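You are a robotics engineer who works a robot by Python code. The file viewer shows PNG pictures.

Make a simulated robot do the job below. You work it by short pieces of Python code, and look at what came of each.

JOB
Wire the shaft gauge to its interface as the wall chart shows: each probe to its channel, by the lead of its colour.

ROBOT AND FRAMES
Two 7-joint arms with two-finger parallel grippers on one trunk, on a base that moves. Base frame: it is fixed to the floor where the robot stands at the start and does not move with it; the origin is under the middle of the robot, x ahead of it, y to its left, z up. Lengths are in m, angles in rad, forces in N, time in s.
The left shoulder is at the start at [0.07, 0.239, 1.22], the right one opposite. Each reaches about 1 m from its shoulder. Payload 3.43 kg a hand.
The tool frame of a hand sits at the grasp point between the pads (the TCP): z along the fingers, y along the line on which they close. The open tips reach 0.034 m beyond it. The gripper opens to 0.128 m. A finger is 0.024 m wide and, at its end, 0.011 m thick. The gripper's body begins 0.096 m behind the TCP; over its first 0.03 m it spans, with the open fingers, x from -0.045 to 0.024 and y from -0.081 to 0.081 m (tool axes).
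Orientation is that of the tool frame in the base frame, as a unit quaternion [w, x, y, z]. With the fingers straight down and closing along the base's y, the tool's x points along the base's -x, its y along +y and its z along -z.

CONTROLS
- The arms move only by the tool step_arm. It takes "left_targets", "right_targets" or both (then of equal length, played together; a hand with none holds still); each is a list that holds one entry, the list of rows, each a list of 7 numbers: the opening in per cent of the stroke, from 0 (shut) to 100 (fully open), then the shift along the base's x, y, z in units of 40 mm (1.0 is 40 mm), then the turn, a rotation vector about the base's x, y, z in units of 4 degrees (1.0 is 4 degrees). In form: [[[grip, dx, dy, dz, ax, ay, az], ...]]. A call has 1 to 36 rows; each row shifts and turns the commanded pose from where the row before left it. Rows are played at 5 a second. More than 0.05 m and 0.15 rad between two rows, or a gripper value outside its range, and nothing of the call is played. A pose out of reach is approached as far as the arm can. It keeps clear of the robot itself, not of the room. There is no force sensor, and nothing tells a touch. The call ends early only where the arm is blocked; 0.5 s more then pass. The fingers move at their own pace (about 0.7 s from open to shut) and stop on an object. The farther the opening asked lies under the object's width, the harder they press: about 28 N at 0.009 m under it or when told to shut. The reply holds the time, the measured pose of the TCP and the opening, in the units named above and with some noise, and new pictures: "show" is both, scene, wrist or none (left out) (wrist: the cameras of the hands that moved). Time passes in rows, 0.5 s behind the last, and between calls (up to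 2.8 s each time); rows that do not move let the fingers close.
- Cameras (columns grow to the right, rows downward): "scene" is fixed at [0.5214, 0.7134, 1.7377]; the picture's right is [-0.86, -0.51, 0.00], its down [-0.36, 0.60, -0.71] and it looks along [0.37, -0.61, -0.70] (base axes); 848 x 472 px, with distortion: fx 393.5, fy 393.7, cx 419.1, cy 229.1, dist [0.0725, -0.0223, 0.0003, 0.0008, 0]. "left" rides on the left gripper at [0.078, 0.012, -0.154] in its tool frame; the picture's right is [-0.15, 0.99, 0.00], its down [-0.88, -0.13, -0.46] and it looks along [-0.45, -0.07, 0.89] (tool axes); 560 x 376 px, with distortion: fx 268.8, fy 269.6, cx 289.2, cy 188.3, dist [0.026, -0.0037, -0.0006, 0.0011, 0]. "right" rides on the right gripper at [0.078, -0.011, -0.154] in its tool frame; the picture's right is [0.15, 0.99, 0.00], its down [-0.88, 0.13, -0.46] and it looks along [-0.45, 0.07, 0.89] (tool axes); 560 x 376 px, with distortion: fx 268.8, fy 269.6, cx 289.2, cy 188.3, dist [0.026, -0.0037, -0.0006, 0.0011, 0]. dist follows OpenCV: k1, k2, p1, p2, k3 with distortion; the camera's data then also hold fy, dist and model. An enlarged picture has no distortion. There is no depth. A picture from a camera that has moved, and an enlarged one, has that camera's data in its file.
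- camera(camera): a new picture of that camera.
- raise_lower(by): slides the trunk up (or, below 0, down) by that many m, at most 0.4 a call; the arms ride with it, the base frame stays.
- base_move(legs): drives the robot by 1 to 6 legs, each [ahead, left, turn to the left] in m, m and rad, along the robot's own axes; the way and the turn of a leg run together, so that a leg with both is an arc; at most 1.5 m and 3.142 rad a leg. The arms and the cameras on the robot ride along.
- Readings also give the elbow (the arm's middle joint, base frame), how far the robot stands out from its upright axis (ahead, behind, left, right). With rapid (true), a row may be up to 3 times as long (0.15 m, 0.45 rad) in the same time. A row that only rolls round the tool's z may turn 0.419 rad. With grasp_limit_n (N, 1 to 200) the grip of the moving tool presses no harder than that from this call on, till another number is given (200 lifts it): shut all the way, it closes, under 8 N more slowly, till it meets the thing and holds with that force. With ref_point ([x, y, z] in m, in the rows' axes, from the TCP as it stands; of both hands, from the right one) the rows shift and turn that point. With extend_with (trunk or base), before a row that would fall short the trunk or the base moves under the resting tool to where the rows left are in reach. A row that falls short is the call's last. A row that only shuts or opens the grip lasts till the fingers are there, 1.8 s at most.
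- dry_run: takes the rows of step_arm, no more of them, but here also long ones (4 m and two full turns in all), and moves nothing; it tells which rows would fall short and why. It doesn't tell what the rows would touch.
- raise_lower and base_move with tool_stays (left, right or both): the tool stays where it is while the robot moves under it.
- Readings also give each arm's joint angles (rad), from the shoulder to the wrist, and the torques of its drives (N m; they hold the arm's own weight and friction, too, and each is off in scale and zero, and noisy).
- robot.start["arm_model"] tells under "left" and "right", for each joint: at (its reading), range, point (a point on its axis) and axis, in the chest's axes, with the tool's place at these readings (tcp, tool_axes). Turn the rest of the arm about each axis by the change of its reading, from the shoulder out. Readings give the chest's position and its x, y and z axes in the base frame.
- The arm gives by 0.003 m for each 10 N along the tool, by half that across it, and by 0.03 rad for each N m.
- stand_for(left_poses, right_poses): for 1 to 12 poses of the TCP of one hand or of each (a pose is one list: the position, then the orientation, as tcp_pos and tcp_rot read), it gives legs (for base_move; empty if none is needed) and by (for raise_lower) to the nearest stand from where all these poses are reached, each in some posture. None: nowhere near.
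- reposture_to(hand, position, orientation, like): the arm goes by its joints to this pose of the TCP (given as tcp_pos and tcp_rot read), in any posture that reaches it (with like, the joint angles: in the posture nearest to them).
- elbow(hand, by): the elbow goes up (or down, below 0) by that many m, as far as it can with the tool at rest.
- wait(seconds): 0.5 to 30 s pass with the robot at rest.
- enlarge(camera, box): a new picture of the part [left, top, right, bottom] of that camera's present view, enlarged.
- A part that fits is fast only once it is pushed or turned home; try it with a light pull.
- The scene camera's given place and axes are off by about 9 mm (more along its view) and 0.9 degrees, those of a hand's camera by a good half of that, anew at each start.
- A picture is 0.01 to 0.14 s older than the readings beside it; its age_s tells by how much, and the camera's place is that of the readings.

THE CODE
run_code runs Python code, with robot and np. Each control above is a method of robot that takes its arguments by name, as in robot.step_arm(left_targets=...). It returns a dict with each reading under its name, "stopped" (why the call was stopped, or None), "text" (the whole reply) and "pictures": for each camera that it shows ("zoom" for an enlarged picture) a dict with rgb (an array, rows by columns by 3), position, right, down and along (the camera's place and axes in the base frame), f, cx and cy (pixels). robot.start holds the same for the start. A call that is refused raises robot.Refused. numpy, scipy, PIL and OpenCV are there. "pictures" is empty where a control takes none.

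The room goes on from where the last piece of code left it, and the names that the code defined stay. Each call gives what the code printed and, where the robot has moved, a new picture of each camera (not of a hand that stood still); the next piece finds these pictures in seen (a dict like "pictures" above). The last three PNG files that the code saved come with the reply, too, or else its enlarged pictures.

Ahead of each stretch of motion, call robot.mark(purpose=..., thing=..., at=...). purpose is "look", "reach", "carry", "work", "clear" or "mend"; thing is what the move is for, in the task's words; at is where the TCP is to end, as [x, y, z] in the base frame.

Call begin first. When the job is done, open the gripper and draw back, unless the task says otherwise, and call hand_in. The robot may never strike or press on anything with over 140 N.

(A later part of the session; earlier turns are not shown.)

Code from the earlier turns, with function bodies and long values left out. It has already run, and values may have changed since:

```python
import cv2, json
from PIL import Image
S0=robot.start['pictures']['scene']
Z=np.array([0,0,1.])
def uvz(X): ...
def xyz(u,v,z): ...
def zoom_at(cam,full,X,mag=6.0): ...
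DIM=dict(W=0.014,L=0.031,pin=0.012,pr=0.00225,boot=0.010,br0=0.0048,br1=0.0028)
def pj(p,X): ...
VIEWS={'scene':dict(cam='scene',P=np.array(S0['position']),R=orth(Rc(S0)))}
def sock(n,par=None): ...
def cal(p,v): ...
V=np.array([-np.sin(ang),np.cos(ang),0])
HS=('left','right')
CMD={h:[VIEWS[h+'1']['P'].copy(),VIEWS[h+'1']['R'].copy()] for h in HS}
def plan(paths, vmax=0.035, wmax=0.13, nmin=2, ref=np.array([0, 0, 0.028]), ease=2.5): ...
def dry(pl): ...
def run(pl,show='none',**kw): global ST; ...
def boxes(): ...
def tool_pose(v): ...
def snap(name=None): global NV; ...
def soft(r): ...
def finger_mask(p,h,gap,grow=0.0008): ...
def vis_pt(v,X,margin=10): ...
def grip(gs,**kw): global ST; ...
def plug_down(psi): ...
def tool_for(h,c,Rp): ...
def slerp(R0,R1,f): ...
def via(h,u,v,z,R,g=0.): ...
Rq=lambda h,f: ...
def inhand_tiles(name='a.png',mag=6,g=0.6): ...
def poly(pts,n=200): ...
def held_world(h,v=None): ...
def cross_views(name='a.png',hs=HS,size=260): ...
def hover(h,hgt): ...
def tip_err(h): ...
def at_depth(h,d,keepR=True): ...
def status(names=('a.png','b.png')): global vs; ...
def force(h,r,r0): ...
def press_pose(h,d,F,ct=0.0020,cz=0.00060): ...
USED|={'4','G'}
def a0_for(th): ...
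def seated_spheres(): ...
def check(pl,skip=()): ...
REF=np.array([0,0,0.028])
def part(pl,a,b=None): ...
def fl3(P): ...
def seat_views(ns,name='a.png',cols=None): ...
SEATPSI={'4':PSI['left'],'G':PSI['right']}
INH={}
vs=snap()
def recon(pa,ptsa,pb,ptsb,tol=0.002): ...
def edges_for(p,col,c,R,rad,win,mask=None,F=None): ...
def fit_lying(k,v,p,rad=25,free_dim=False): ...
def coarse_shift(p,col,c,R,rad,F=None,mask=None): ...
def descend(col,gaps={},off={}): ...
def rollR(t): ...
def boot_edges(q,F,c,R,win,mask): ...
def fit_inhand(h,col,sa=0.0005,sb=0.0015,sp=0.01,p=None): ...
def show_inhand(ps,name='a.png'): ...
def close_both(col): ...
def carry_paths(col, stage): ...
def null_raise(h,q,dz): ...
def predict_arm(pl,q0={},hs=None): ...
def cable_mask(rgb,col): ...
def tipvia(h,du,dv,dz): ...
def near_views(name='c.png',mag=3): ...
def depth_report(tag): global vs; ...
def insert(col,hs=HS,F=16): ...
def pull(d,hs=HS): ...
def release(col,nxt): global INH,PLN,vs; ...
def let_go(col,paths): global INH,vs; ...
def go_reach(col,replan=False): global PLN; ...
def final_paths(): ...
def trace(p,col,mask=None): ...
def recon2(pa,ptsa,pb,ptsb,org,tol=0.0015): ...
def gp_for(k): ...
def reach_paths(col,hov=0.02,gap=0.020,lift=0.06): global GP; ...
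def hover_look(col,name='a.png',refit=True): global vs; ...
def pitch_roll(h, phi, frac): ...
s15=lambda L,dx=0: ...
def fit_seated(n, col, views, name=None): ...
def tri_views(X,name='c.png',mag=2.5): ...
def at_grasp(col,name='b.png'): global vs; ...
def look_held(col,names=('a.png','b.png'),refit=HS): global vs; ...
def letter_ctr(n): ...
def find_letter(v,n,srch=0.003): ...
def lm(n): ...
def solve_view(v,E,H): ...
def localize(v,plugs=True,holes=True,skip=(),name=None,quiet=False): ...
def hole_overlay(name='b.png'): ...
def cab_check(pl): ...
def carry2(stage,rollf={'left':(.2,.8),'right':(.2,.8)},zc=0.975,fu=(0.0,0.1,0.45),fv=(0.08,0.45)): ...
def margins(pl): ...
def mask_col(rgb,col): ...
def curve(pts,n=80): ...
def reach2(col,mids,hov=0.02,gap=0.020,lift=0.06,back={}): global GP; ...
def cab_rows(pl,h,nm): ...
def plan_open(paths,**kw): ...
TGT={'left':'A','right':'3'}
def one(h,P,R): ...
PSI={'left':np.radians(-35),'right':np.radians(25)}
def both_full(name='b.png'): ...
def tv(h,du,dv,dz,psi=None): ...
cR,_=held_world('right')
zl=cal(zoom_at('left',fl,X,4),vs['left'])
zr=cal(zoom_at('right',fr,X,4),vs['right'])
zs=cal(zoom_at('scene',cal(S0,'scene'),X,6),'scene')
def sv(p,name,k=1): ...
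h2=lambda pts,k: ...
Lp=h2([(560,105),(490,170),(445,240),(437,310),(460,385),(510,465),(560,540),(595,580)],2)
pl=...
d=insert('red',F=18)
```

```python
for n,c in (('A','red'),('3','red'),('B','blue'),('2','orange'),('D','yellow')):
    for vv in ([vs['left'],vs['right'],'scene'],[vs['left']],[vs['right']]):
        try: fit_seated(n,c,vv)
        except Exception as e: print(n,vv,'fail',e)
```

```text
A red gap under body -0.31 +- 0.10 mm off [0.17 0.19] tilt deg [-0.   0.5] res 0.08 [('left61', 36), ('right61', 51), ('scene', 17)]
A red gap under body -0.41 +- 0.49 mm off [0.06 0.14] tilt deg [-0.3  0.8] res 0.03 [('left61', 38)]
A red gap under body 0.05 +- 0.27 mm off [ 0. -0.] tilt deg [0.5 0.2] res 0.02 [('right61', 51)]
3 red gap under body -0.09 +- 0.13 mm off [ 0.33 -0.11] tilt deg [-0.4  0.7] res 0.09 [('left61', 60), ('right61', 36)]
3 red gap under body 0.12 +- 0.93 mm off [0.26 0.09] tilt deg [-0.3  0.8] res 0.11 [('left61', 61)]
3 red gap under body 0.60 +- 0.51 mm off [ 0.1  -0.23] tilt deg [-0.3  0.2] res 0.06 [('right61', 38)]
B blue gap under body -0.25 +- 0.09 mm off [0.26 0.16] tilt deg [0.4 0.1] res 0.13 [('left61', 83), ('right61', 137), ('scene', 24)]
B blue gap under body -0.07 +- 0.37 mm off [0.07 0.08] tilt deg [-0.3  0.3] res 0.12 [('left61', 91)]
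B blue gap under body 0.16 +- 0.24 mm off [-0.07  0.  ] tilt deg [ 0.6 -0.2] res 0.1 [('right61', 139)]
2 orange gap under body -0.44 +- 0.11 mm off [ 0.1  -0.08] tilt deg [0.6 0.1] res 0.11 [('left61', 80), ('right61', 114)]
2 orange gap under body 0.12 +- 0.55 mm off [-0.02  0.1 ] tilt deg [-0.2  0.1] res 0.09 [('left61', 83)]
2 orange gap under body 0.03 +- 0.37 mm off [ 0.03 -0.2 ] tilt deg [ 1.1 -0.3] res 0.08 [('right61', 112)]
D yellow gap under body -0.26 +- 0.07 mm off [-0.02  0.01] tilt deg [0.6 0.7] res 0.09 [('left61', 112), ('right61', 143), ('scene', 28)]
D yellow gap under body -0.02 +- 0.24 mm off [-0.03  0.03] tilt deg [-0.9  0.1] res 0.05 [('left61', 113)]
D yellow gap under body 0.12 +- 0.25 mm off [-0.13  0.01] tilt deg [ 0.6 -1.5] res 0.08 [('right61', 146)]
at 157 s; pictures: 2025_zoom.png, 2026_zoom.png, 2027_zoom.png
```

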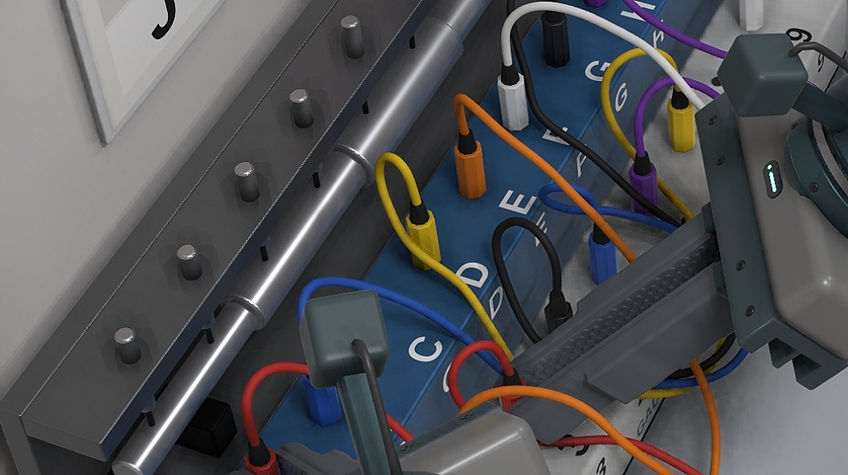

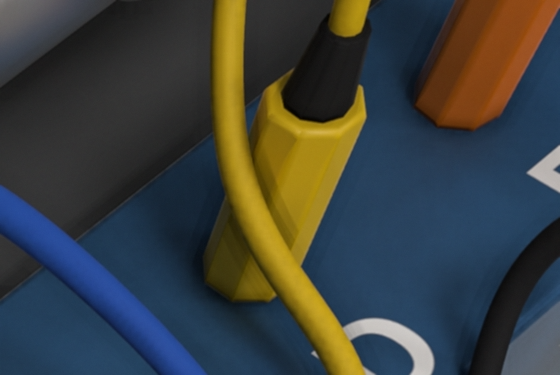

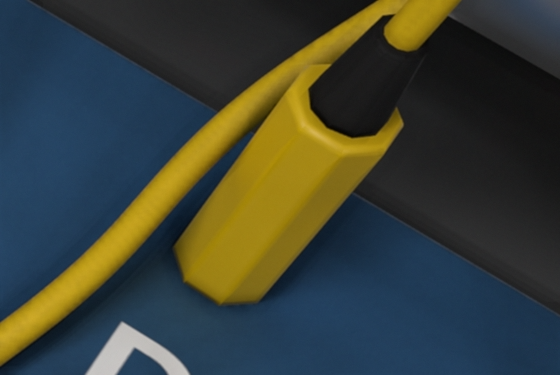

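```python
run(plan({'right':[press_pose('right',d['right']/1000,-7)]},vmax=0.005,wmax=0.02,ease=1));d2=depth_report('pulled ')
for n,c in (('3','red'),('2','orange')): fit_seated(n,c,[vs['left'],vs['right'],'scene'])
```

```text
right rows 2 err mm [ 0.5  1.1 -3.3] mrad [-5.3  6.8 -1.1] gap 0.0115 elbow [ 0.665 -0.353  1.144] q [1.401, 0.297, -1.688, 1.639, -2.552, 0.923, 1.199]
pulled  left give [ 0.4  0.3 -2.1] tip [ 0.29  0.23 -9.65] tilt [ 3. -7.] nH 5 Fz -4.4
pulled  right give [ 0.9  0.1 -3.2] tip [ 0.5  -0.13 -8.84] tilt [3. 3.] nH 8 Fz -0.4
3 red gap under body 0.50 +- 0.14 mm off [ 0.34 -0.11] tilt deg [0.  0.6] res 0.08 [('left62', 50), ('right62', 38)]
2 orange gap under body -0.51 +- 0.11 mm off [ 0.18 -0.04] tilt deg [0.5 0.1] res 0.11 [('left62', 83), ('right62', 112)]
at 158 s; pictures: scene, 2058_zoom.png, 2059_zoom.png, 2060_zoom.png
```

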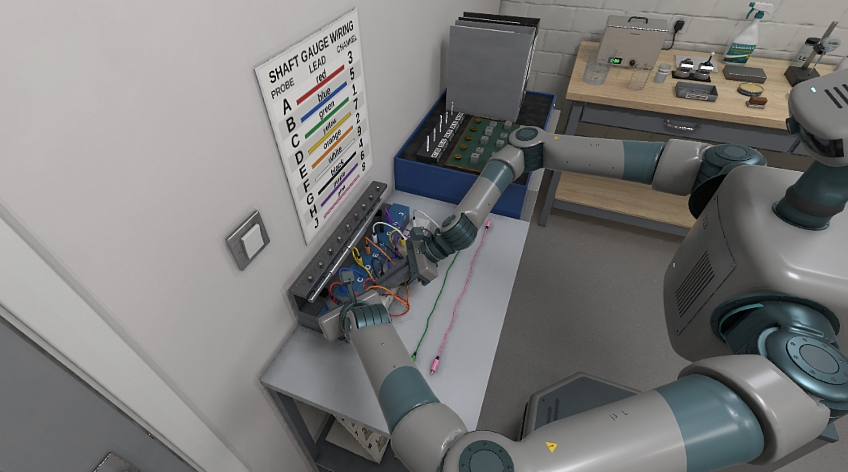

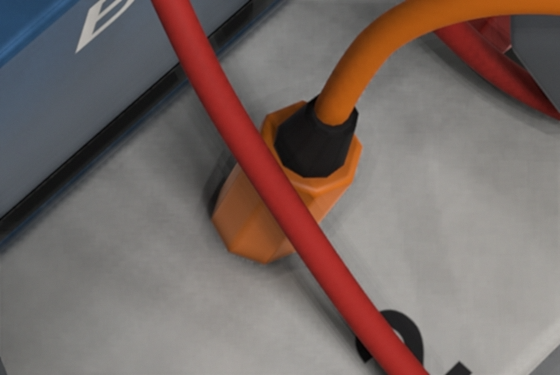

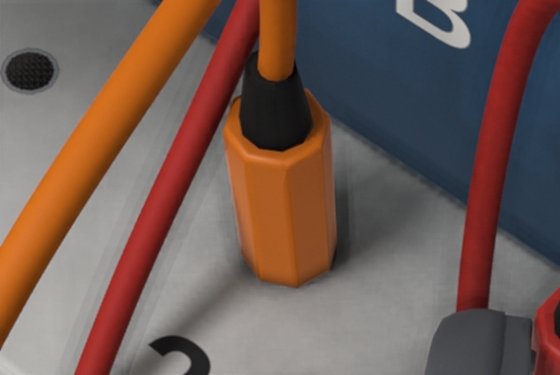

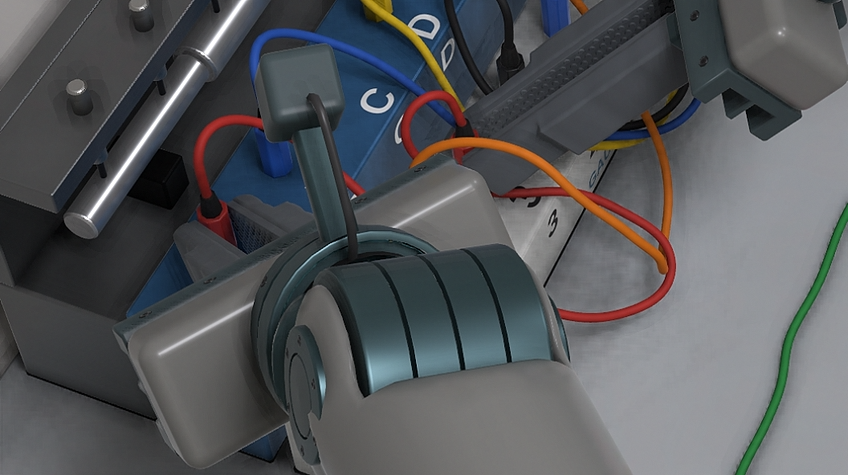

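```python
fl,fr=[cal(VIEWS[vs[h]]['full'],vs[h]) for h in HS]
P,R=tool_pose(vs['right']);X=sock('3')+xyz(-.01,.008,.004)
sy=np.sign(R[:,1]@V)
for y in (.0058,.016): print('corner',(uvz(P+R@np.array([-.012,sy*y,.034])-sock('3'))*1000).round(1))
zl=cal(zoom_at('left',fl,X,6),vs['left']);zs=cal(zoom_at('scene',cal(S0,'scene'),X,6),'scene')
sv(zl,'a.png',2)
c=pj(zs,X)[0];im=cv2.getRectSubPix((255*(zs['rgb']/255.)**0.7).astype(np.uint8),(200,140),tuple(c));Image.fromarray(cv2.resize(im,None,fx=5,fy=5,interpolation=cv2.INTER_CUBIC)).save('b.png')
for y in (.0058,.016): print(pj(zl,P+R@np.array([-.012,sy*y,.034]))*2,(pj(zs,P+R@np.array([-.012,sy*y,.034]))-c+[100,70])*5)
```

```text
corner [-13.7  -1.4   5.8]
corner [-18.8   7.5   6. ]
[[706.3366 319.0135]] [[582.5895 267.4716]]
[[685.1594 448.5007]] [[592.8509 360.5296]]
at 158 s; pictures: a.png, b.png
```

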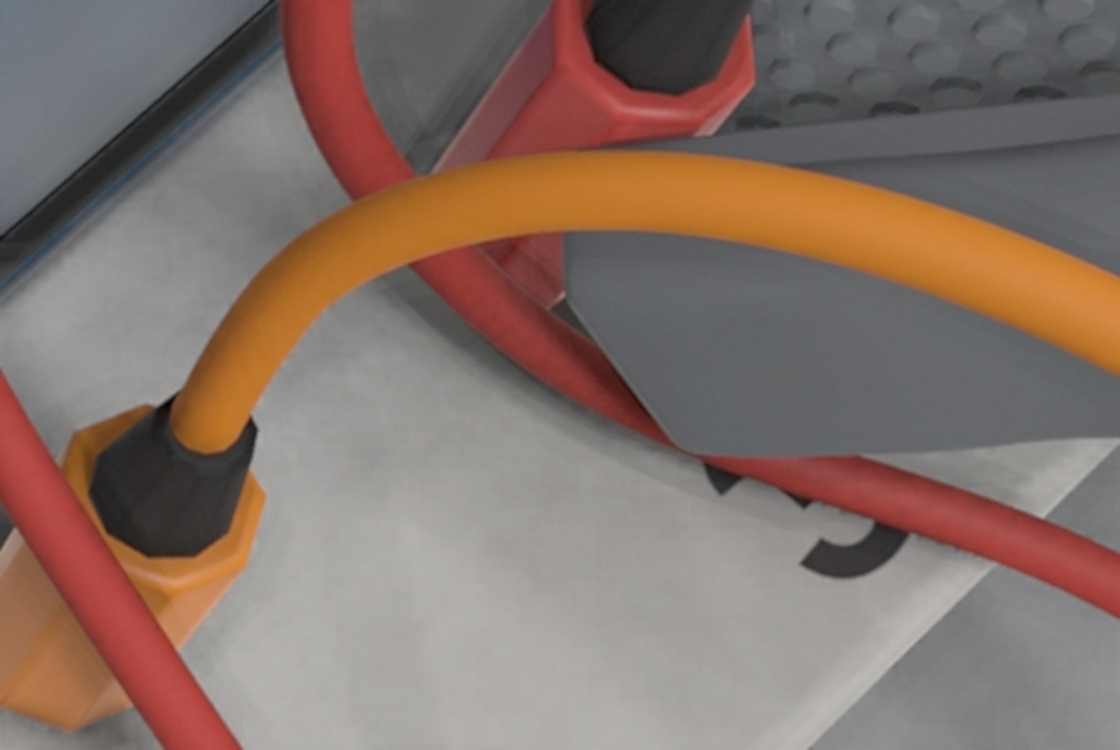

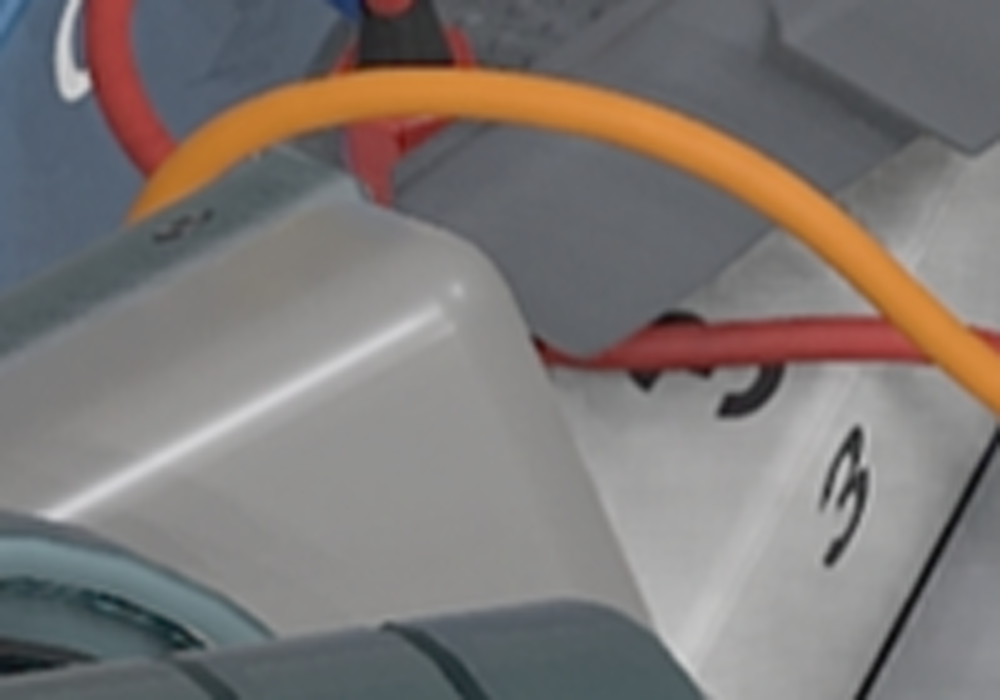

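```python
robot.mark(purpose='mend',thing='red lead',at=fl3(tool_pose(vs['right'])[0]+Z*0.002))
P,R=tool_pose(vs['right']);fw=R[:,2].copy();fw[2]=0;fw/=np.linalg.norm(fw)
g16=0.016/.00128
Rn=plug_down(PSI['right'])@INH['right'][1].T
cw=held_world('right')[0];Pn=cw-Rn@INH['right'][0]+Z*0.002+fw*0.0015
grip({'right':g16})
pl=plan({'left':[press_pose('left',.0097,-7)],'right':[(Pn,Rn,g16)]},vmax=0.005,wmax=0.02,ease=1);run(pl)
INH_R=INH.pop('right');d3=depth_report('pulled ')
Pr,Rr=localize(vs['right'],plugs=False,quiet=True)
for n,c in (('A','red'),('B','blue'),('3','red'),('2','orange')): x=fit_seated(n,c,[vs['left'],vs['right'],'scene'])
print('hand moved',(uvz(Pr-P)*1000).round(1),'true-cmd',(uvz(Pr-Pn)*1000).round(1))
near_views()
```

```text
{'right': 0.0156} None
left rows 2 err mm [-0.7  1.2 -3.4] mrad [ 1.7 12.5  1.1] gap 0.0115 elbow [0.581 0.489 1.219] q [1.597, 0.744, -1.883, 1.52, -1.808, 0.415, 0.358]
right rows 2 err mm [-2.3 -1.1 -1.6] mrad [-3.   3.1 -2.7] gap 0.0156 elbow [ 0.666 -0.35   1.146] q [1.407, 0.293, -1.688, 1.632, -2.531, 0.923, 1.187]
pulled  left give [ 0.8  0.1 -2.9] tip [ 0.32  0.2  -8.67] tilt [ 0. -6.] nH 5 Fz -8.4
A red gap under body 1.01 +- 0.10 mm off [0.14 0.17] tilt deg [-0.3  0.5] res 0.07 [('left63', 35), ('right63', 53), ('scene', 17)]
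B blue gap under body -0.25 +- 0.08 mm off [0.1  0.03] tilt deg [0.3 1.1] res 0.13 [('left63', 89), ('right63', 130), ('scene', 21)]
3 red gap under body 0.56 +- 0.13 mm off [ 0.33 -0.21] tilt deg [-0.3  0.4] res 0.1 [('left63', 60), ('right63', 88)]
2 orange gap under body -0.53 +- 0.11 mm off [ 0.13 -0.05] tilt deg [0.4 0.2] res 0.11 [('left63', 81), ('right63', 111)]
hand moved [0.8 0.4 2. ] true-cmd [-0.6 -0.3 -0.1]
at 159 s; pictures: scene, right, c.png
```

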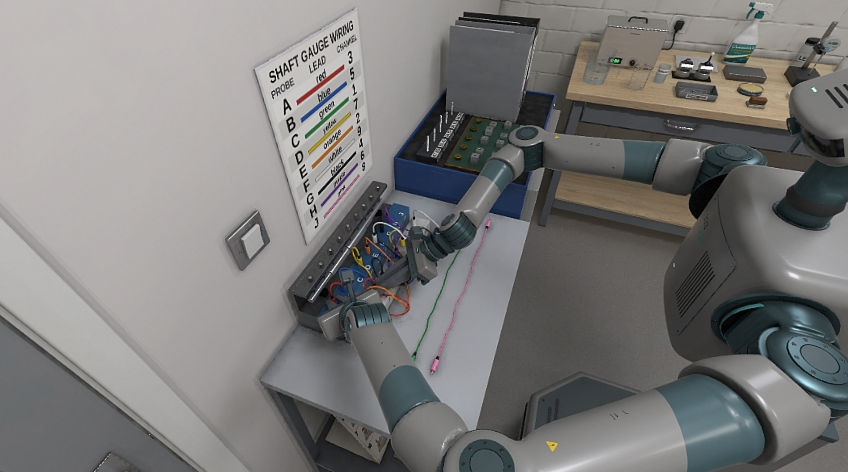

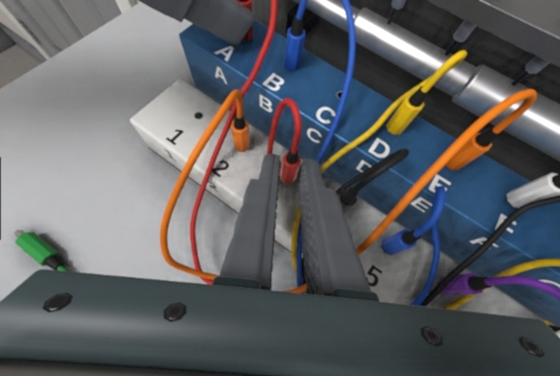

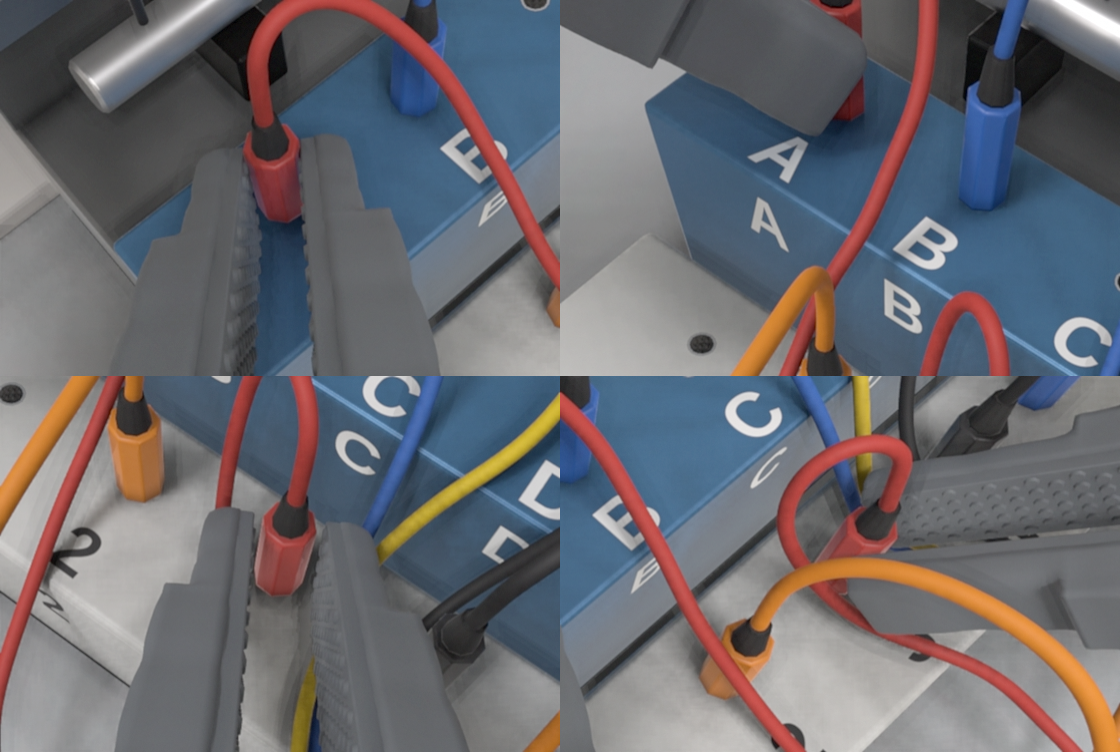

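```python
robot.mark(purpose='work',thing='red lead',at=fl3(Pr-Z*0.001))
cw=sock('3')+xyz(.0003,-.0002,DIM['L']/2+0.0006);c=Rr.T@(cw-Pr);print('lateral',c[1]*1000);c[1]=0
INH['right']=(c,INH_R[1].copy())
grip({'right':0.});vs=snap()
for h in HS: localize(vs[h],plugs=False,quiet=True)
ps={'right':fit_inhand('right','red',sa=0.0005,sb=0.0005,sp=0.006)};print(tip_err('right'))
pl=plan({h:[press_pose(h,.010,18)] for h in HS},vmax=0.0045,wmax=0.02,ease=1);run(pl);d=depth_report('pressed')
for n,c_ in (('A','red'),('3','red'),('2','orange')): x=fit_seated(n,c_,[vs['left'],vs['right'],'scene'])
```

```text
lateral -0.018755722430755892
{'right': 0.0119} None
right in-hand d(a,s,k) mm [-0.18  0.15 -0.18] pitch/yaw mrad [-4. -0.] roll 36 boot -0.19 res 0.087 64 c [ 1.3  0.1 38.7]
(array([ 0.34  , -0.287 , -9.2881]), array([-8.5897, -5.0851]))
left rows 5 err mm [-1.5  1.7  8.8] mrad [ -9.7 -19.3   4.3] gap 0.0115 elbow [0.591 0.48  1.217] q [1.592, 0.724, -1.887, 1.485, -1.756, 0.424, 0.305]
right rows 5 err mm [-0.9  0.3 10.4] mrad [ 10.4 -25.4   0.8] gap 0.0119 elbow [ 0.667 -0.348  1.15 ] q [1.41, 0.283, -1.707, 1.604, -2.522, 0.902, 1.183]
pressed left give [-0.4  0.7 10.2] tip [ 0.39  0.08 -9.93] tilt [-12.   6.] nH 6 Fz 10.3
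pressed right give [-0.9 -0.7  9.7] tip [  0.34  -0.29 -10.34] tilt [ -6. -10.] nH 8 Fz 16.4
A red gap under body -0.09 +- 0.10 mm off [0.09 0.09] tilt deg [0.7 1.7] res 0.08 [('left65', 35), ('right65', 51), ('scene', 16)]
3 red gap under body -0.52 +- 0.14 mm off [ 0.36 -0.13] tilt deg [-0.5  0.5] res 0.08 [('left65', 56), ('right65', 36)]
2 orange gap under body -0.34 +- 0.10 mm off [ 0.09 -0.09] tilt deg [0.1 0.2] res 0.1 [('left65', 82), ('right65', 112)]
at 161 s; pictures: scene, right, 2170_zoom.png, 2171_zoom.png, 2172_zoom.png
```

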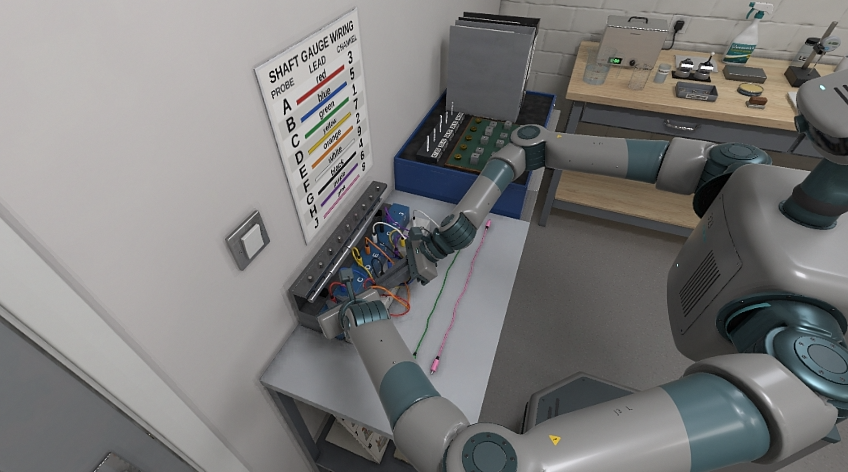

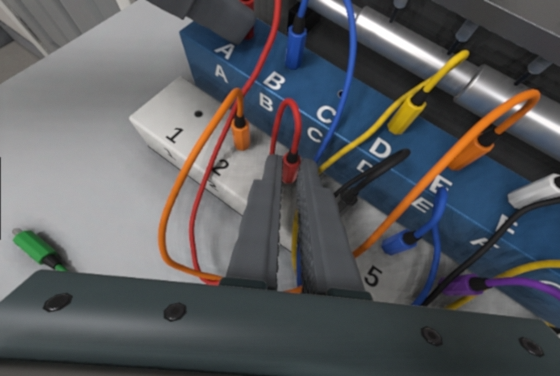

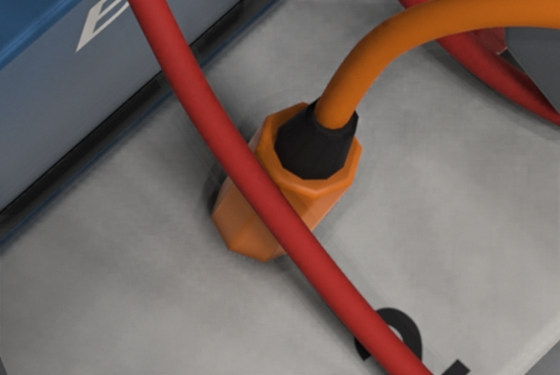

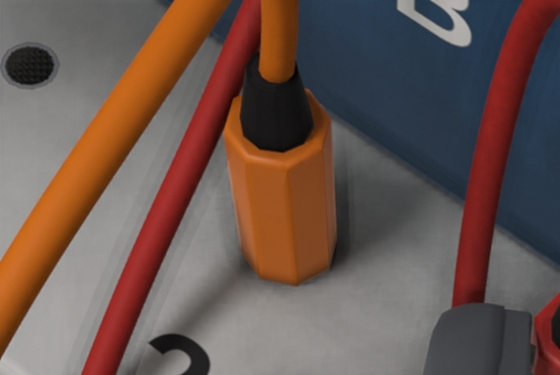

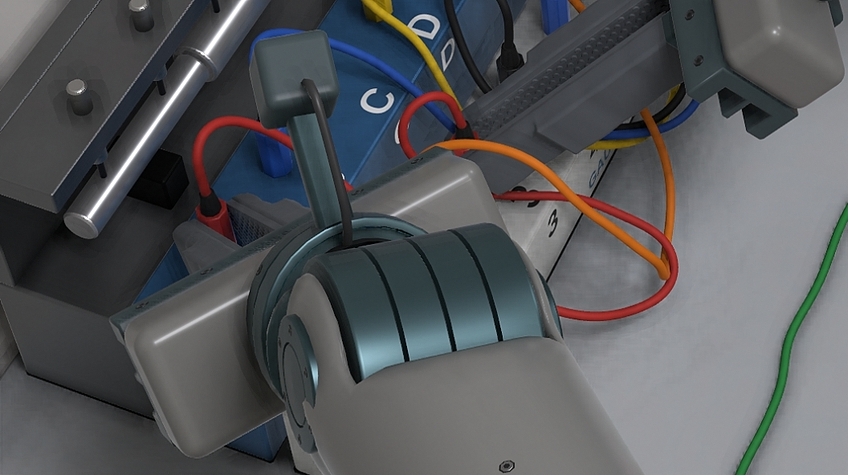

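```python
def pull(d,hs=HS,F=-3.3):
    run(plan({h:[press_pose(h,d[h]/1000,F)] for h in hs},vmax=0.005,wmax=0.02,ease=1));return depth_report('pulled ')
pull(d)
for n,c_ in (('A','red'),('B','blue'),('3','red'),('2','orange')): x=fit_seated(n,c_,[vs['left'],vs['right'],'scene'])
near_views();both_full()
```

```text
left rows 4 err mm [-0.1  1.4 -3.1] mrad [-0.3  7.4 -0.8] gap 0.0115 elbow [0.585 0.488 1.218] q [1.59, 0.742, -1.88, 1.515, -1.789, 0.415, 0.33]
right rows 4 err mm [ 0.5  1.2 -0.9] mrad [-8.8  4.6 -3.8] gap 0.0119 elbow [ 0.668 -0.351  1.151] q [1.407, 0.293, -1.698, 1.634, -2.545, 0.92, 1.199]
pulled  left give [ 0.8  0.3 -1.5] tip [ 0.4   0.19 -9.62] tilt [-2. -4.] nH 5 Fz -4.4
pulled  right give [ 0.6  0.1 -1.6] tip [  0.31  -0.28 -10.26] tilt [-2. -4.] nH 8 Fz -3.6
A red gap under body -0.20 +- 0.10 mm off [0.12 0.13] tilt deg [0.1 1.3] res 0.07 [('left66', 36), ('right66', 52), ('scene', 16)]
B blue gap under body -0.25 +- 0.08 mm off [ 0.09 -0.01] tilt deg [0.2 1.1] res 0.12 [('left66', 85), ('right66', 135), ('scene', 21)]
3 red gap under body -0.39 +- 0.14 mm off [ 0.24 -0.17] tilt deg [-0.2  0.4] res 0.08 [('left66', 53), ('right66', 37)]
2 orange gap under body -0.38 +- 0.10 mm off [ 0.09 -0.06] tilt deg [0.2 0.1] res 0.11 [('left66', 82), ('right66', 112)]
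at 163 s; pictures: scene, c.png, b.png
```

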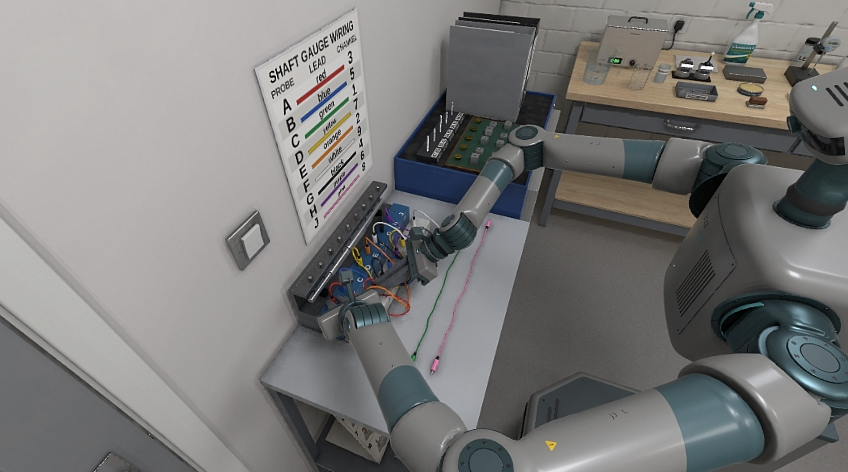

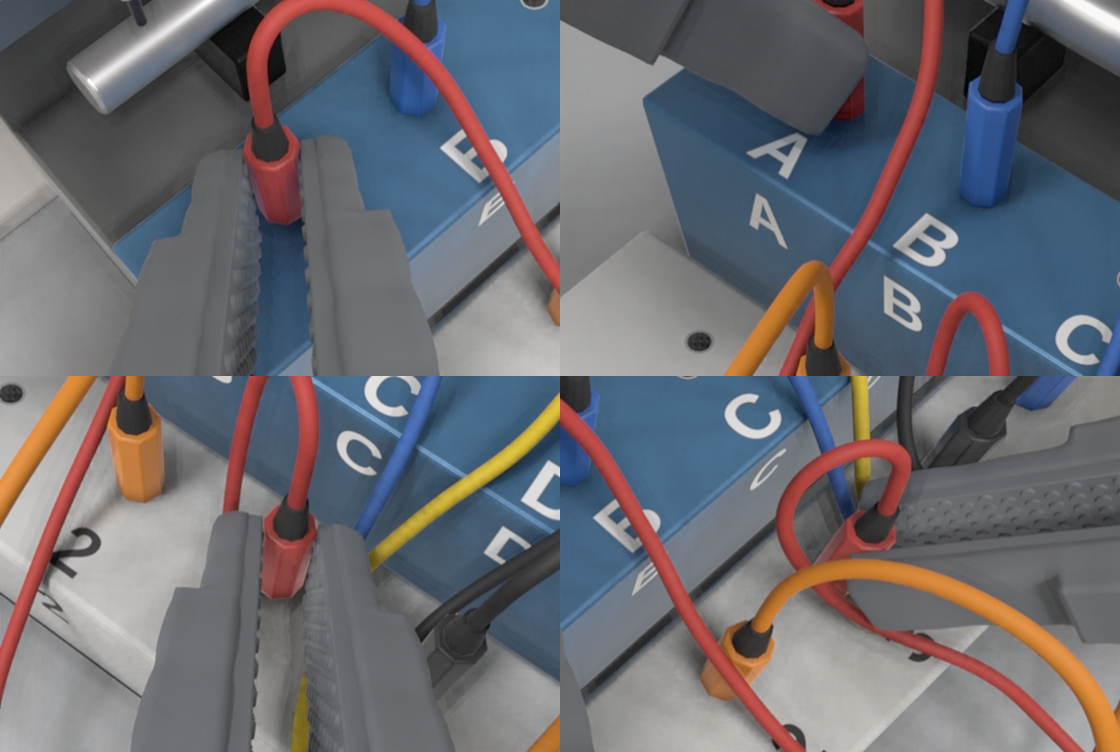

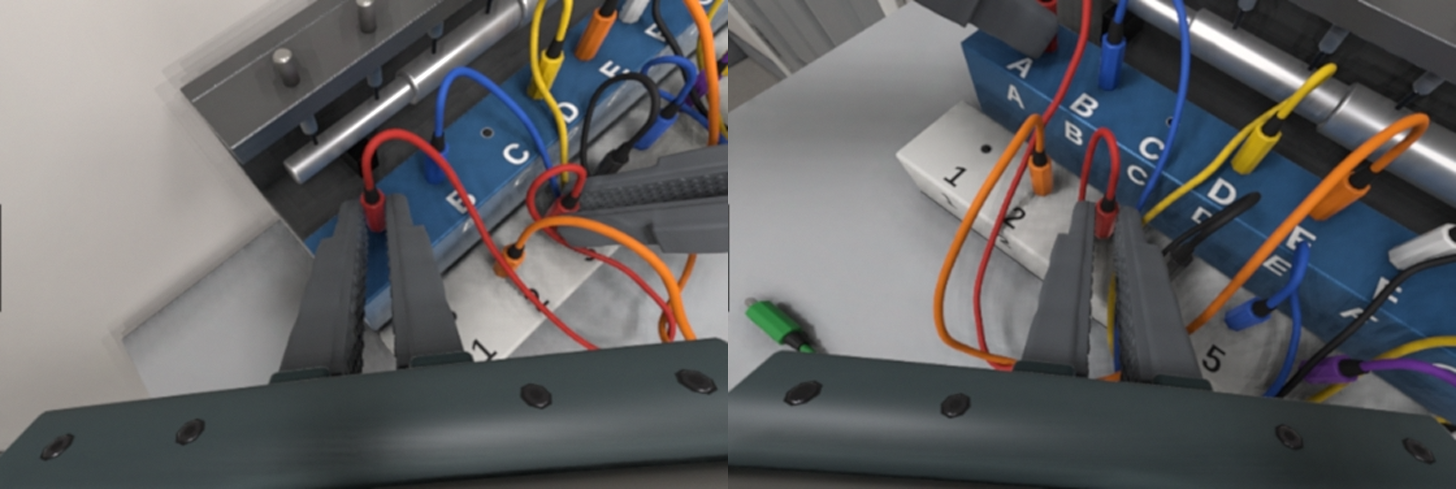

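```python
SEATPSI.update({TGT[h]:PSI[h] for h in HS});USED.update(TGT.values())
paths=reach2('green',{'left':[(0.93,0.225,0.995,.2),(0.84,0.22,0.97,.7)],'right':[(0.85,0.015,0.99,.12),(0.785,-0.17,0.99,.65)]})
PLN=plan_open(paths);check(PLN,tuple(TGT.values()));print(margins(PLN),len(PLN['left']['rows']));predict_arm(PLN);dry(PLN)
for h,nm in(('right','white'),('right','orange'),('left','orange')): cab_rows(PLN,h,nm)
for h in HS: print(uvz(PLN[h]['P']+PLN[h]['R']@REF)[::2].round(3))
```

```text
{'l blue': (np.float64(6.7), 'row', 0, 'pt', 1), 'r white': (np.float64(8.8), 'row', 0, 'pt', 25), 'hands': (39, 'row', 23)}
 seated plugs {'lB': (24, 0, 27), 'r4': (12, 1, 29)}
{'left': (np.float64(0.28), 'joint', 2, 'row', 24), 'right': (np.float64(0.3), 'joint', 5, 'row', 20)} 24
left pred q [ 1.78  0.17 -2.29  1.55 -1.54  1.57 -0.29] elbow [0.673 0.271 1.286] min margin 0.28 cab 0.373
right pred q [ 1.73  0.4  -2.19  1.66 -1.71  1.66 -0.33] elbow [ 0.661 -0.4    1.265] min margin 0.3 cab 0.089
every row is in reach
right white 5(60) 11(60) 28(60) 50(41) 53(37) 54(29) 48(25) 41(25) 37(25) 37(25) 38(25) 35(25) 34(25) 34(27) 37(27) 45(27) 57(27) 75(31) 90(39) 91(74) 73(85) 52(85) 35(85) 22(85) 19(85)
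right orange 7(13) 9(13) 9(11) 10(3) 23(1) 47(1) 66(3) 78(3) 90(27) 99(27) 109(26) 121(26) 134(26) 149(27) 165(27) 181(27) 199(27) 207(85) 193(85) 183(85) 172(85) 160(85) 147(85) 137(85) 134(85)
left orange 52(29) 52(29) 55(25) 62(25) 76(25) 88(27) 96(27) 100(27) 104(27) 110(27) 114(27) 118(2) 120(3) 123(3) 125(3) 127(11) 126(11) 120(15) 110(62) 92(62) 76(62) 62(62) 46(62) 30(62) 26(62)
[[1.01  0.172 0.95 ]
 [1.    0.18  0.972]
 [0.965 0.206 0.99 ]
 [0.93  0.225 0.995]
 [0.906 0.225 0.993]
 [0.885 0.224 0.989]
 [0.866 0.223 0.983]
 [0.85  0.221 0.975]
 [0.834 0.219 0.967]
 [0.817 0.21  0.957]
 [0.803 0.201 0.941]
 [0.8   0.199 0.911]
 [0.8   0.199 0.884]]
[[ 0.944  0.071  0.917]
 [ 0.933  0.065  0.937]
 [ 0.892  0.043  0.972]
 [ 0.85   0.015  0.99 ]
 [ 0.828 -0.019  0.99 ]
 [ 0.809 -0.057  0.99 ]
 [ 0.795 -0.099  0.99 ]
 [ 0.787 -0.142  0.99 ]
 [ 0.786 -0.188  0.989]
 [ 0.791 -0.249  0.974]
 [ 0.796 -0.302  0.948]
 [ 0.798 -0.315  0.91 ]
 [ 0.798 -0.315  0.885]]
at 163 s; pictures: scene
```

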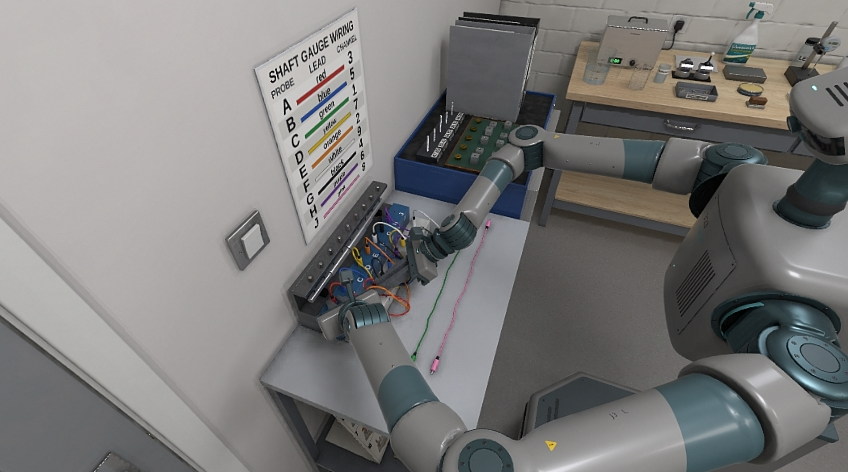

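```python
paths=reach2('green',{'left':[(0.93,0.203,0.995,.2),(0.84,0.205,0.97,.7)],'right':[(0.85,0.015,0.99,.12),(0.785,-0.17,0.99,.65)]})
PLN=plan_open(paths);check(PLN,tuple(TGT.values()));t=dry(PLN)['text']
let_go('red',paths)
for n,c_ in (('A','red'),('3','red'),('2','orange'),('B','blue')): x=fit_seated(n,c_,[vs['left'],vs['right'],'scene'])
seat_views(['A','3']);both_full()
zs=cal(zoom_at('scene',cal(S0,'scene'),xyz(.92,0.0,.93),3.5),'scene');sv(zs,'c.png',1.5)
```

```text
{'l blue': (np.float64(6.7), 'row', 0, 'pt', 1), 'r white': (np.float64(8.8), 'row', 0, 'pt', 25), 'hands': (39, 'row', 23)}
 seated plugs {'lB': (24, 0, 27), 'r4': (12, 1, 29)}
every row is in reach
{'left': 0.0196, 'right': 0.0198} None
left rows 4 err mm [-1.3  1.  -1.5] mrad [ 0.9  4.7 -2.5] gap 0.0196 elbow [0.554 0.517 1.258] q [1.726, 0.834, -1.922, 1.667, -1.717, 0.548, 0.272]
right rows 4 err mm [-0.1 -1.6 -3. ] mrad [-0.7  0.9 -0.7] gap 0.0198 elbow [ 0.663 -0.39   1.19 ] q [1.503, 0.391, -1.674, 1.871, -2.445, 1.056, 1.199]
A red gap under body -0.03 +- 0.08 mm off [-0.04  0.09] tilt deg [-0.   1.4] res 0.06 [('left67', 90), ('right67', 110), ('scene', 28)]
3 red gap under body -0.01 +- 0.14 mm off [ 0.05 -0.13] tilt deg [0.1 0.5] res 0.12 [('left67', 54), ('right67', 83), ('scene', 16)]
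2 orange gap under body -0.34 +- 0.13 mm off [ 0.07 -0.14] tilt deg [-0.   0.3] res 0.11 [('left67', 65), ('right67', 84)]
B blue gap under body -0.25 +- 0.09 mm off [ 0.05 -0.06] tilt deg [0.3 1.1] res 0.12 [('left67', 69), ('right67', 96), ('scene', 23)]
at 166 s; pictures: scene, right, left, a.png, b.png, c.png
```

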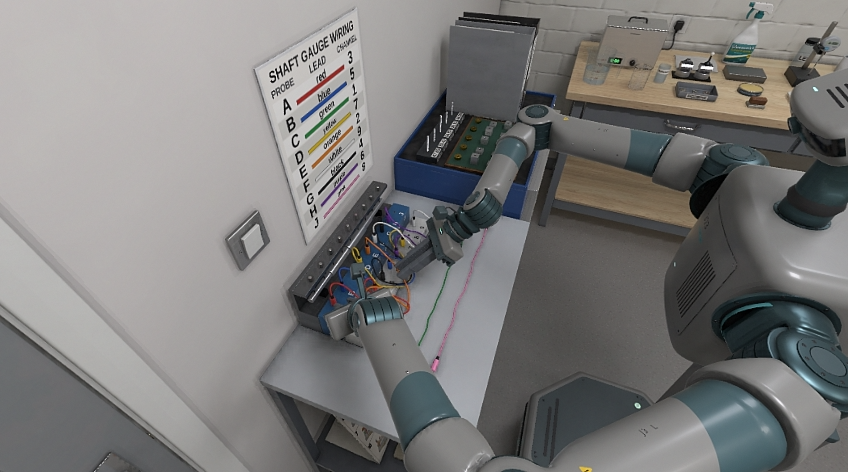

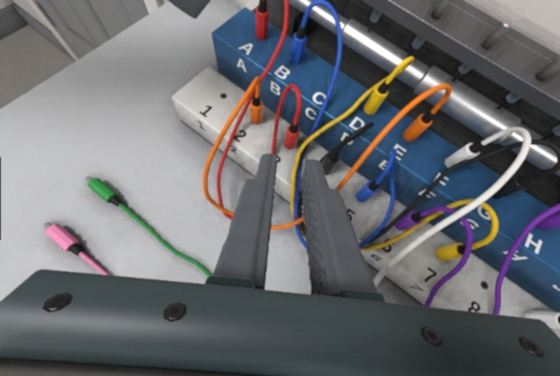

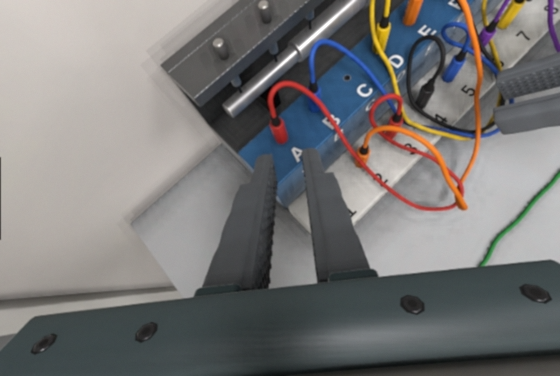

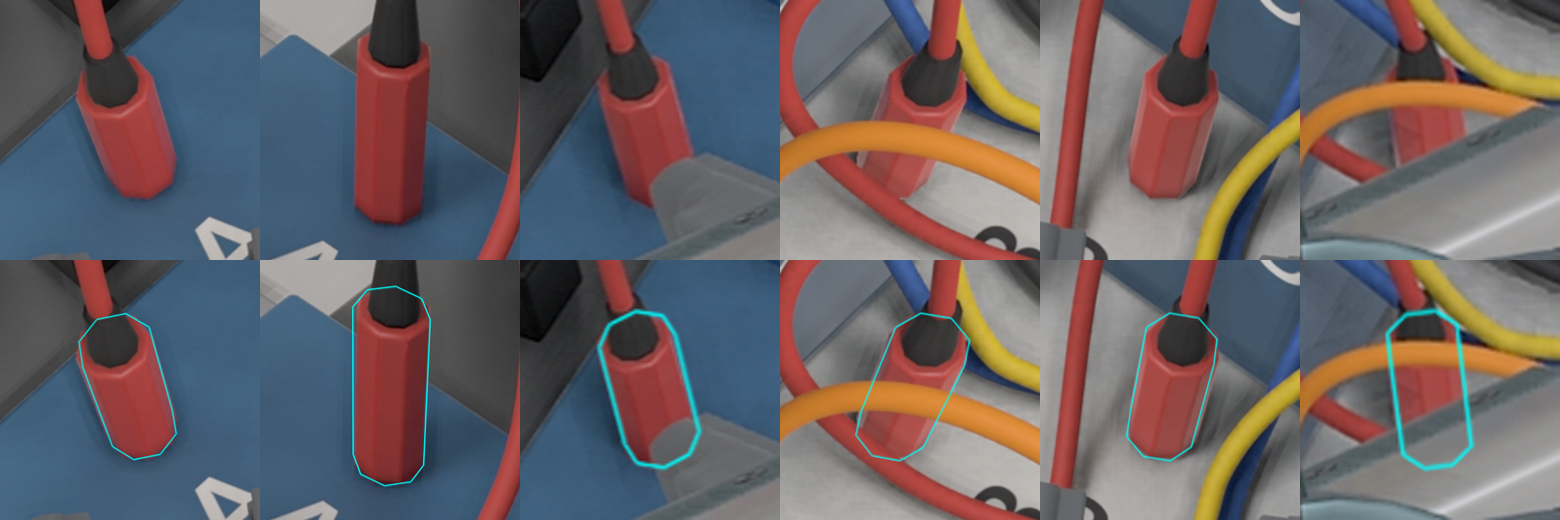

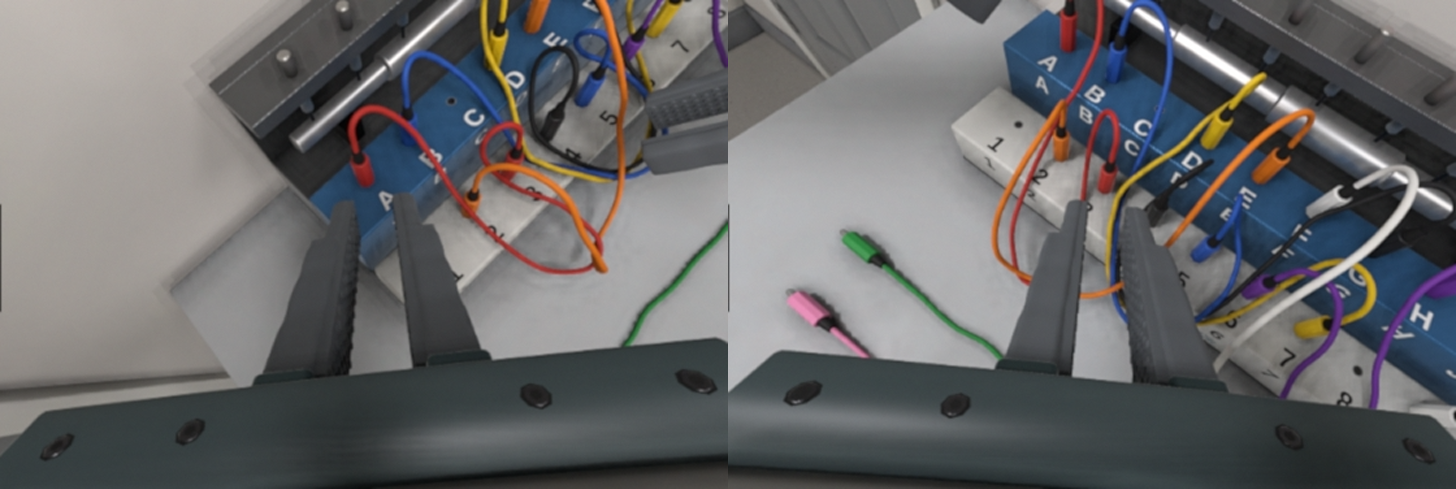

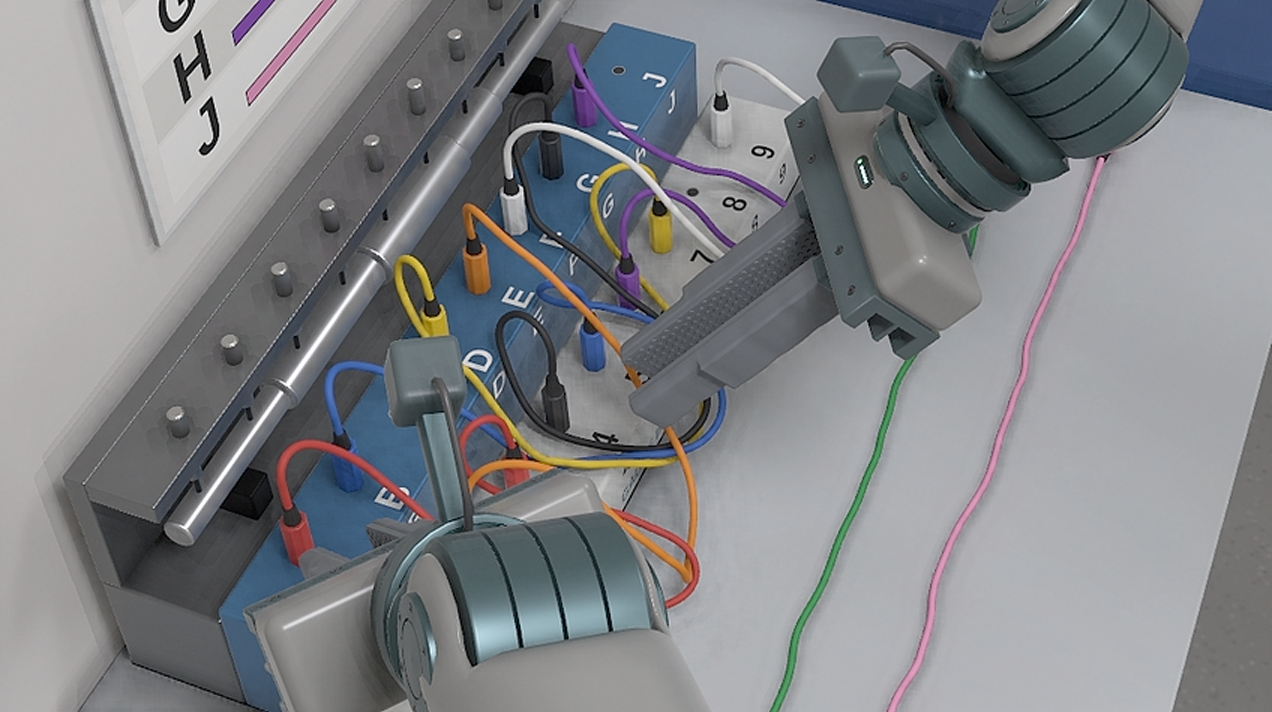

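```python
fl,fr=[cal(VIEWS[vs[h]]['full'],vs[h]) for h in HS]
L13=lambda pts:[tuple(np.round((np.array(p,float)+.5)/1.3-.5,1).tolist()) for p in pts]
R13=lambda pts:[tuple(np.round((np.array(p,float)-[728,0]+.5)/1.3-.5,1).tolist()) for p in pts]
print('blue rel C');recon2(fl,L13([(410,65),(428,56),(442,60),(455,68),(468,79),(480,92),(490,105),(500,120)]),fr,R13([(1120,30),(1130,8),(1150,3),(1166,25),(1170,70),(1165,115),(1150,155),(1130,185)]),sock('C'),tol=.002)
print('red A rel 1');recon2(fl,L13([(360,113),(378,109),(400,122),(425,155),(450,195),(480,228),(520,258),(560,272)]),fr,R13([(1098,-10),(1100,20),(1090,60),(1068,100),(1040,150),(1020,200),(1013,245),(1020,275)]),sock('1'),tol=.002)
print('orange rel 1');recon2(fl,L13([(485,170),(510,166),(545,180),(572,210),(590,245),(603,270)]),fr,R13([(1063,118),(1060,102),(1035,140),(1010,185),(996,230),(1000,262),(1025,283)]),sock('1'),tol=.002)
print('red 3 rel C');recon2(fl,L13([(520,132),(505,125),(488,138),(485,160),(500,178)]),fr,R13([(1112,150),(1116,122),(1108,112),(1097,125),(1088,165),(1085,200)]),sock('C'),tol=.002)
print('yellow rel C');recon2(fl,L13([(487,20),(495,60),(510,90),(517,125),(530,162),(570,178)]),fr,R13([(1262,78),(1235,98),(1200,130),(1165,158),(1135,180),(1115,215),(1110,260)]),sock('C'),tol=.002)
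VS_RED=dict(vs)
go_reach('green');hover_look('green')
```

```text
blue rel C
   (315.3, 49.9) [[6.0, 37.0, 62.0], [24.0, 20.0, 36.0]]
   (329.1, 43.0) [[-4.0, 31.0, 69.0], [10.0, 16.0, 49.0]]
   (339.9, 46.0) [[-14.0, 31.0, 74.0], [5.0, 9.0, 44.0]]
   (349.9, 52.2) [[-24.0, 31.0, 75.0], [-2.0, 2.0, 36.0]]
   (359.9, 60.7) [[-33.0, 30.0, 71.0], [-9.0, -5.0, 25.0]]
   (369.1, 70.7) [[-17.0, -11.0, 12.0]]
   (376.8, 80.7) [[-26.0, -14.0, 2.0]]
   (384.5, 92.2) [[-36.0, -16.0, -8.0]]
red A rel 1
   (276.8, 86.8) []
   (290.7, 83.7) []
   (307.6, 93.7) [[58.0, -33.0, 77.0]]
   (326.8, 119.1) [[39.0, -37.0, 53.0]]
   (346.0, 149.9) [[12.0, -35.0, 30.0]]
   (369.1, 175.3) [[-18.0, -37.0, 12.0]]
   (399.9, 198.3) [[-53.0, -46.0, -7.0]]
   (430.7, 209.1) [[-82.0, -64.0, -21.0]]
orange rel 1
   (373.0, 130.7) [[-2.0, -48.0, 64.0]]
   (392.2, 127.6) [[-12.0, -57.0, 70.0], [-13.0, -54.0, 76.0]]
   (419.1, 138.3) [[-33.0, -59.0, 78.0]]
   (439.9, 161.4) [[-55.0, -61.0, 65.0]]
   (453.7, 188.3) [[-77.0, -61.0, 45.0]]
   (463.7, 207.6) [[-97.0, -68.0, 16.0], [-101.0, -81.0, -9.0]]
red 3 rel C
   (399.9, 101.4) [[-61.0, -1.0, 16.0], [-66.0, 14.0, 36.0]]
   (388.3, 96.0) [[-53.0, 11.0, 29.0], [-55.0, 13.0, 32.0]]
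   (375.3, 106.0) [[-44.0, 9.0, 3.0], [-50.0, 21.0, 22.0]]
   (373.0, 123.0) [[-54.0, 24.0, 4.0]]
   (384.5, 136.8) [[-67.0, 18.0, -15.0]]
yellow rel C
   (374.5, 15.3) [[10.0, -44.0, 34.0]]
   (380.7, 46.0) [[-7.0, -37.0, 15.0]]
   (392.2, 69.1) [[-29.0, -31.0, 6.0]]
   (397.6, 96.0) [[-49.0, -21.0, -9.0]]
   (407.6, 124.5) [[-72.0, -18.0, -32.0]]
   (438.3, 136.8) [[-102.0, -33.0, -42.0]]
left rows 20 err mm [-1.1  0.3 -1. ] mrad [-4.5 -4.9 -3.3] gap 0.0196 elbow [0.669 0.28  1.281] q [1.765, 0.197, -2.246, 1.574, -1.566, 1.607, -0.276]
right rows 20 err mm [-0.8  1.2 -1. ] mrad [ 1.   2.4 -1. ] gap 0.0198 elbow [ 0.658 -0.401  1.264] q [1.73, 0.405, -2.182, 1.677, -1.707, 1.67, -0.318]
left forearm to cabinet 0.373; right forearm to cabinet 0.154; 
left68 [ 0.8 -0.2  0.1 -0.  -0.1 -0. ] sd [0.35 0.78 0.55 1.56 1.55 1.55] {'pink': 0.27}
  true-cmd [-0.3  0.1 -1. ] [-2.8 -4.1 -1.8]
('green', 'left') moved mm [-0.34 -0.04] deg 0.5 rms 0.23 n 96 ddim [-0.    0.01]
right68 [ 0.5  0.2 -0.   0.  -0.1  0. ] sd [0.17 0.86 0.52 1.55 1.55 1.54] {'pink': 0.26}
  true-cmd [-0.1  1.1 -0.6] [ 2.1  1.6 -0.8]
('green', 'right') moved mm [-0.13  0.05] deg -1.8 rms 0.26 n 84 ddim [-0. -0.]
at 171 s; pictures: scene, right, left, a.png
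```

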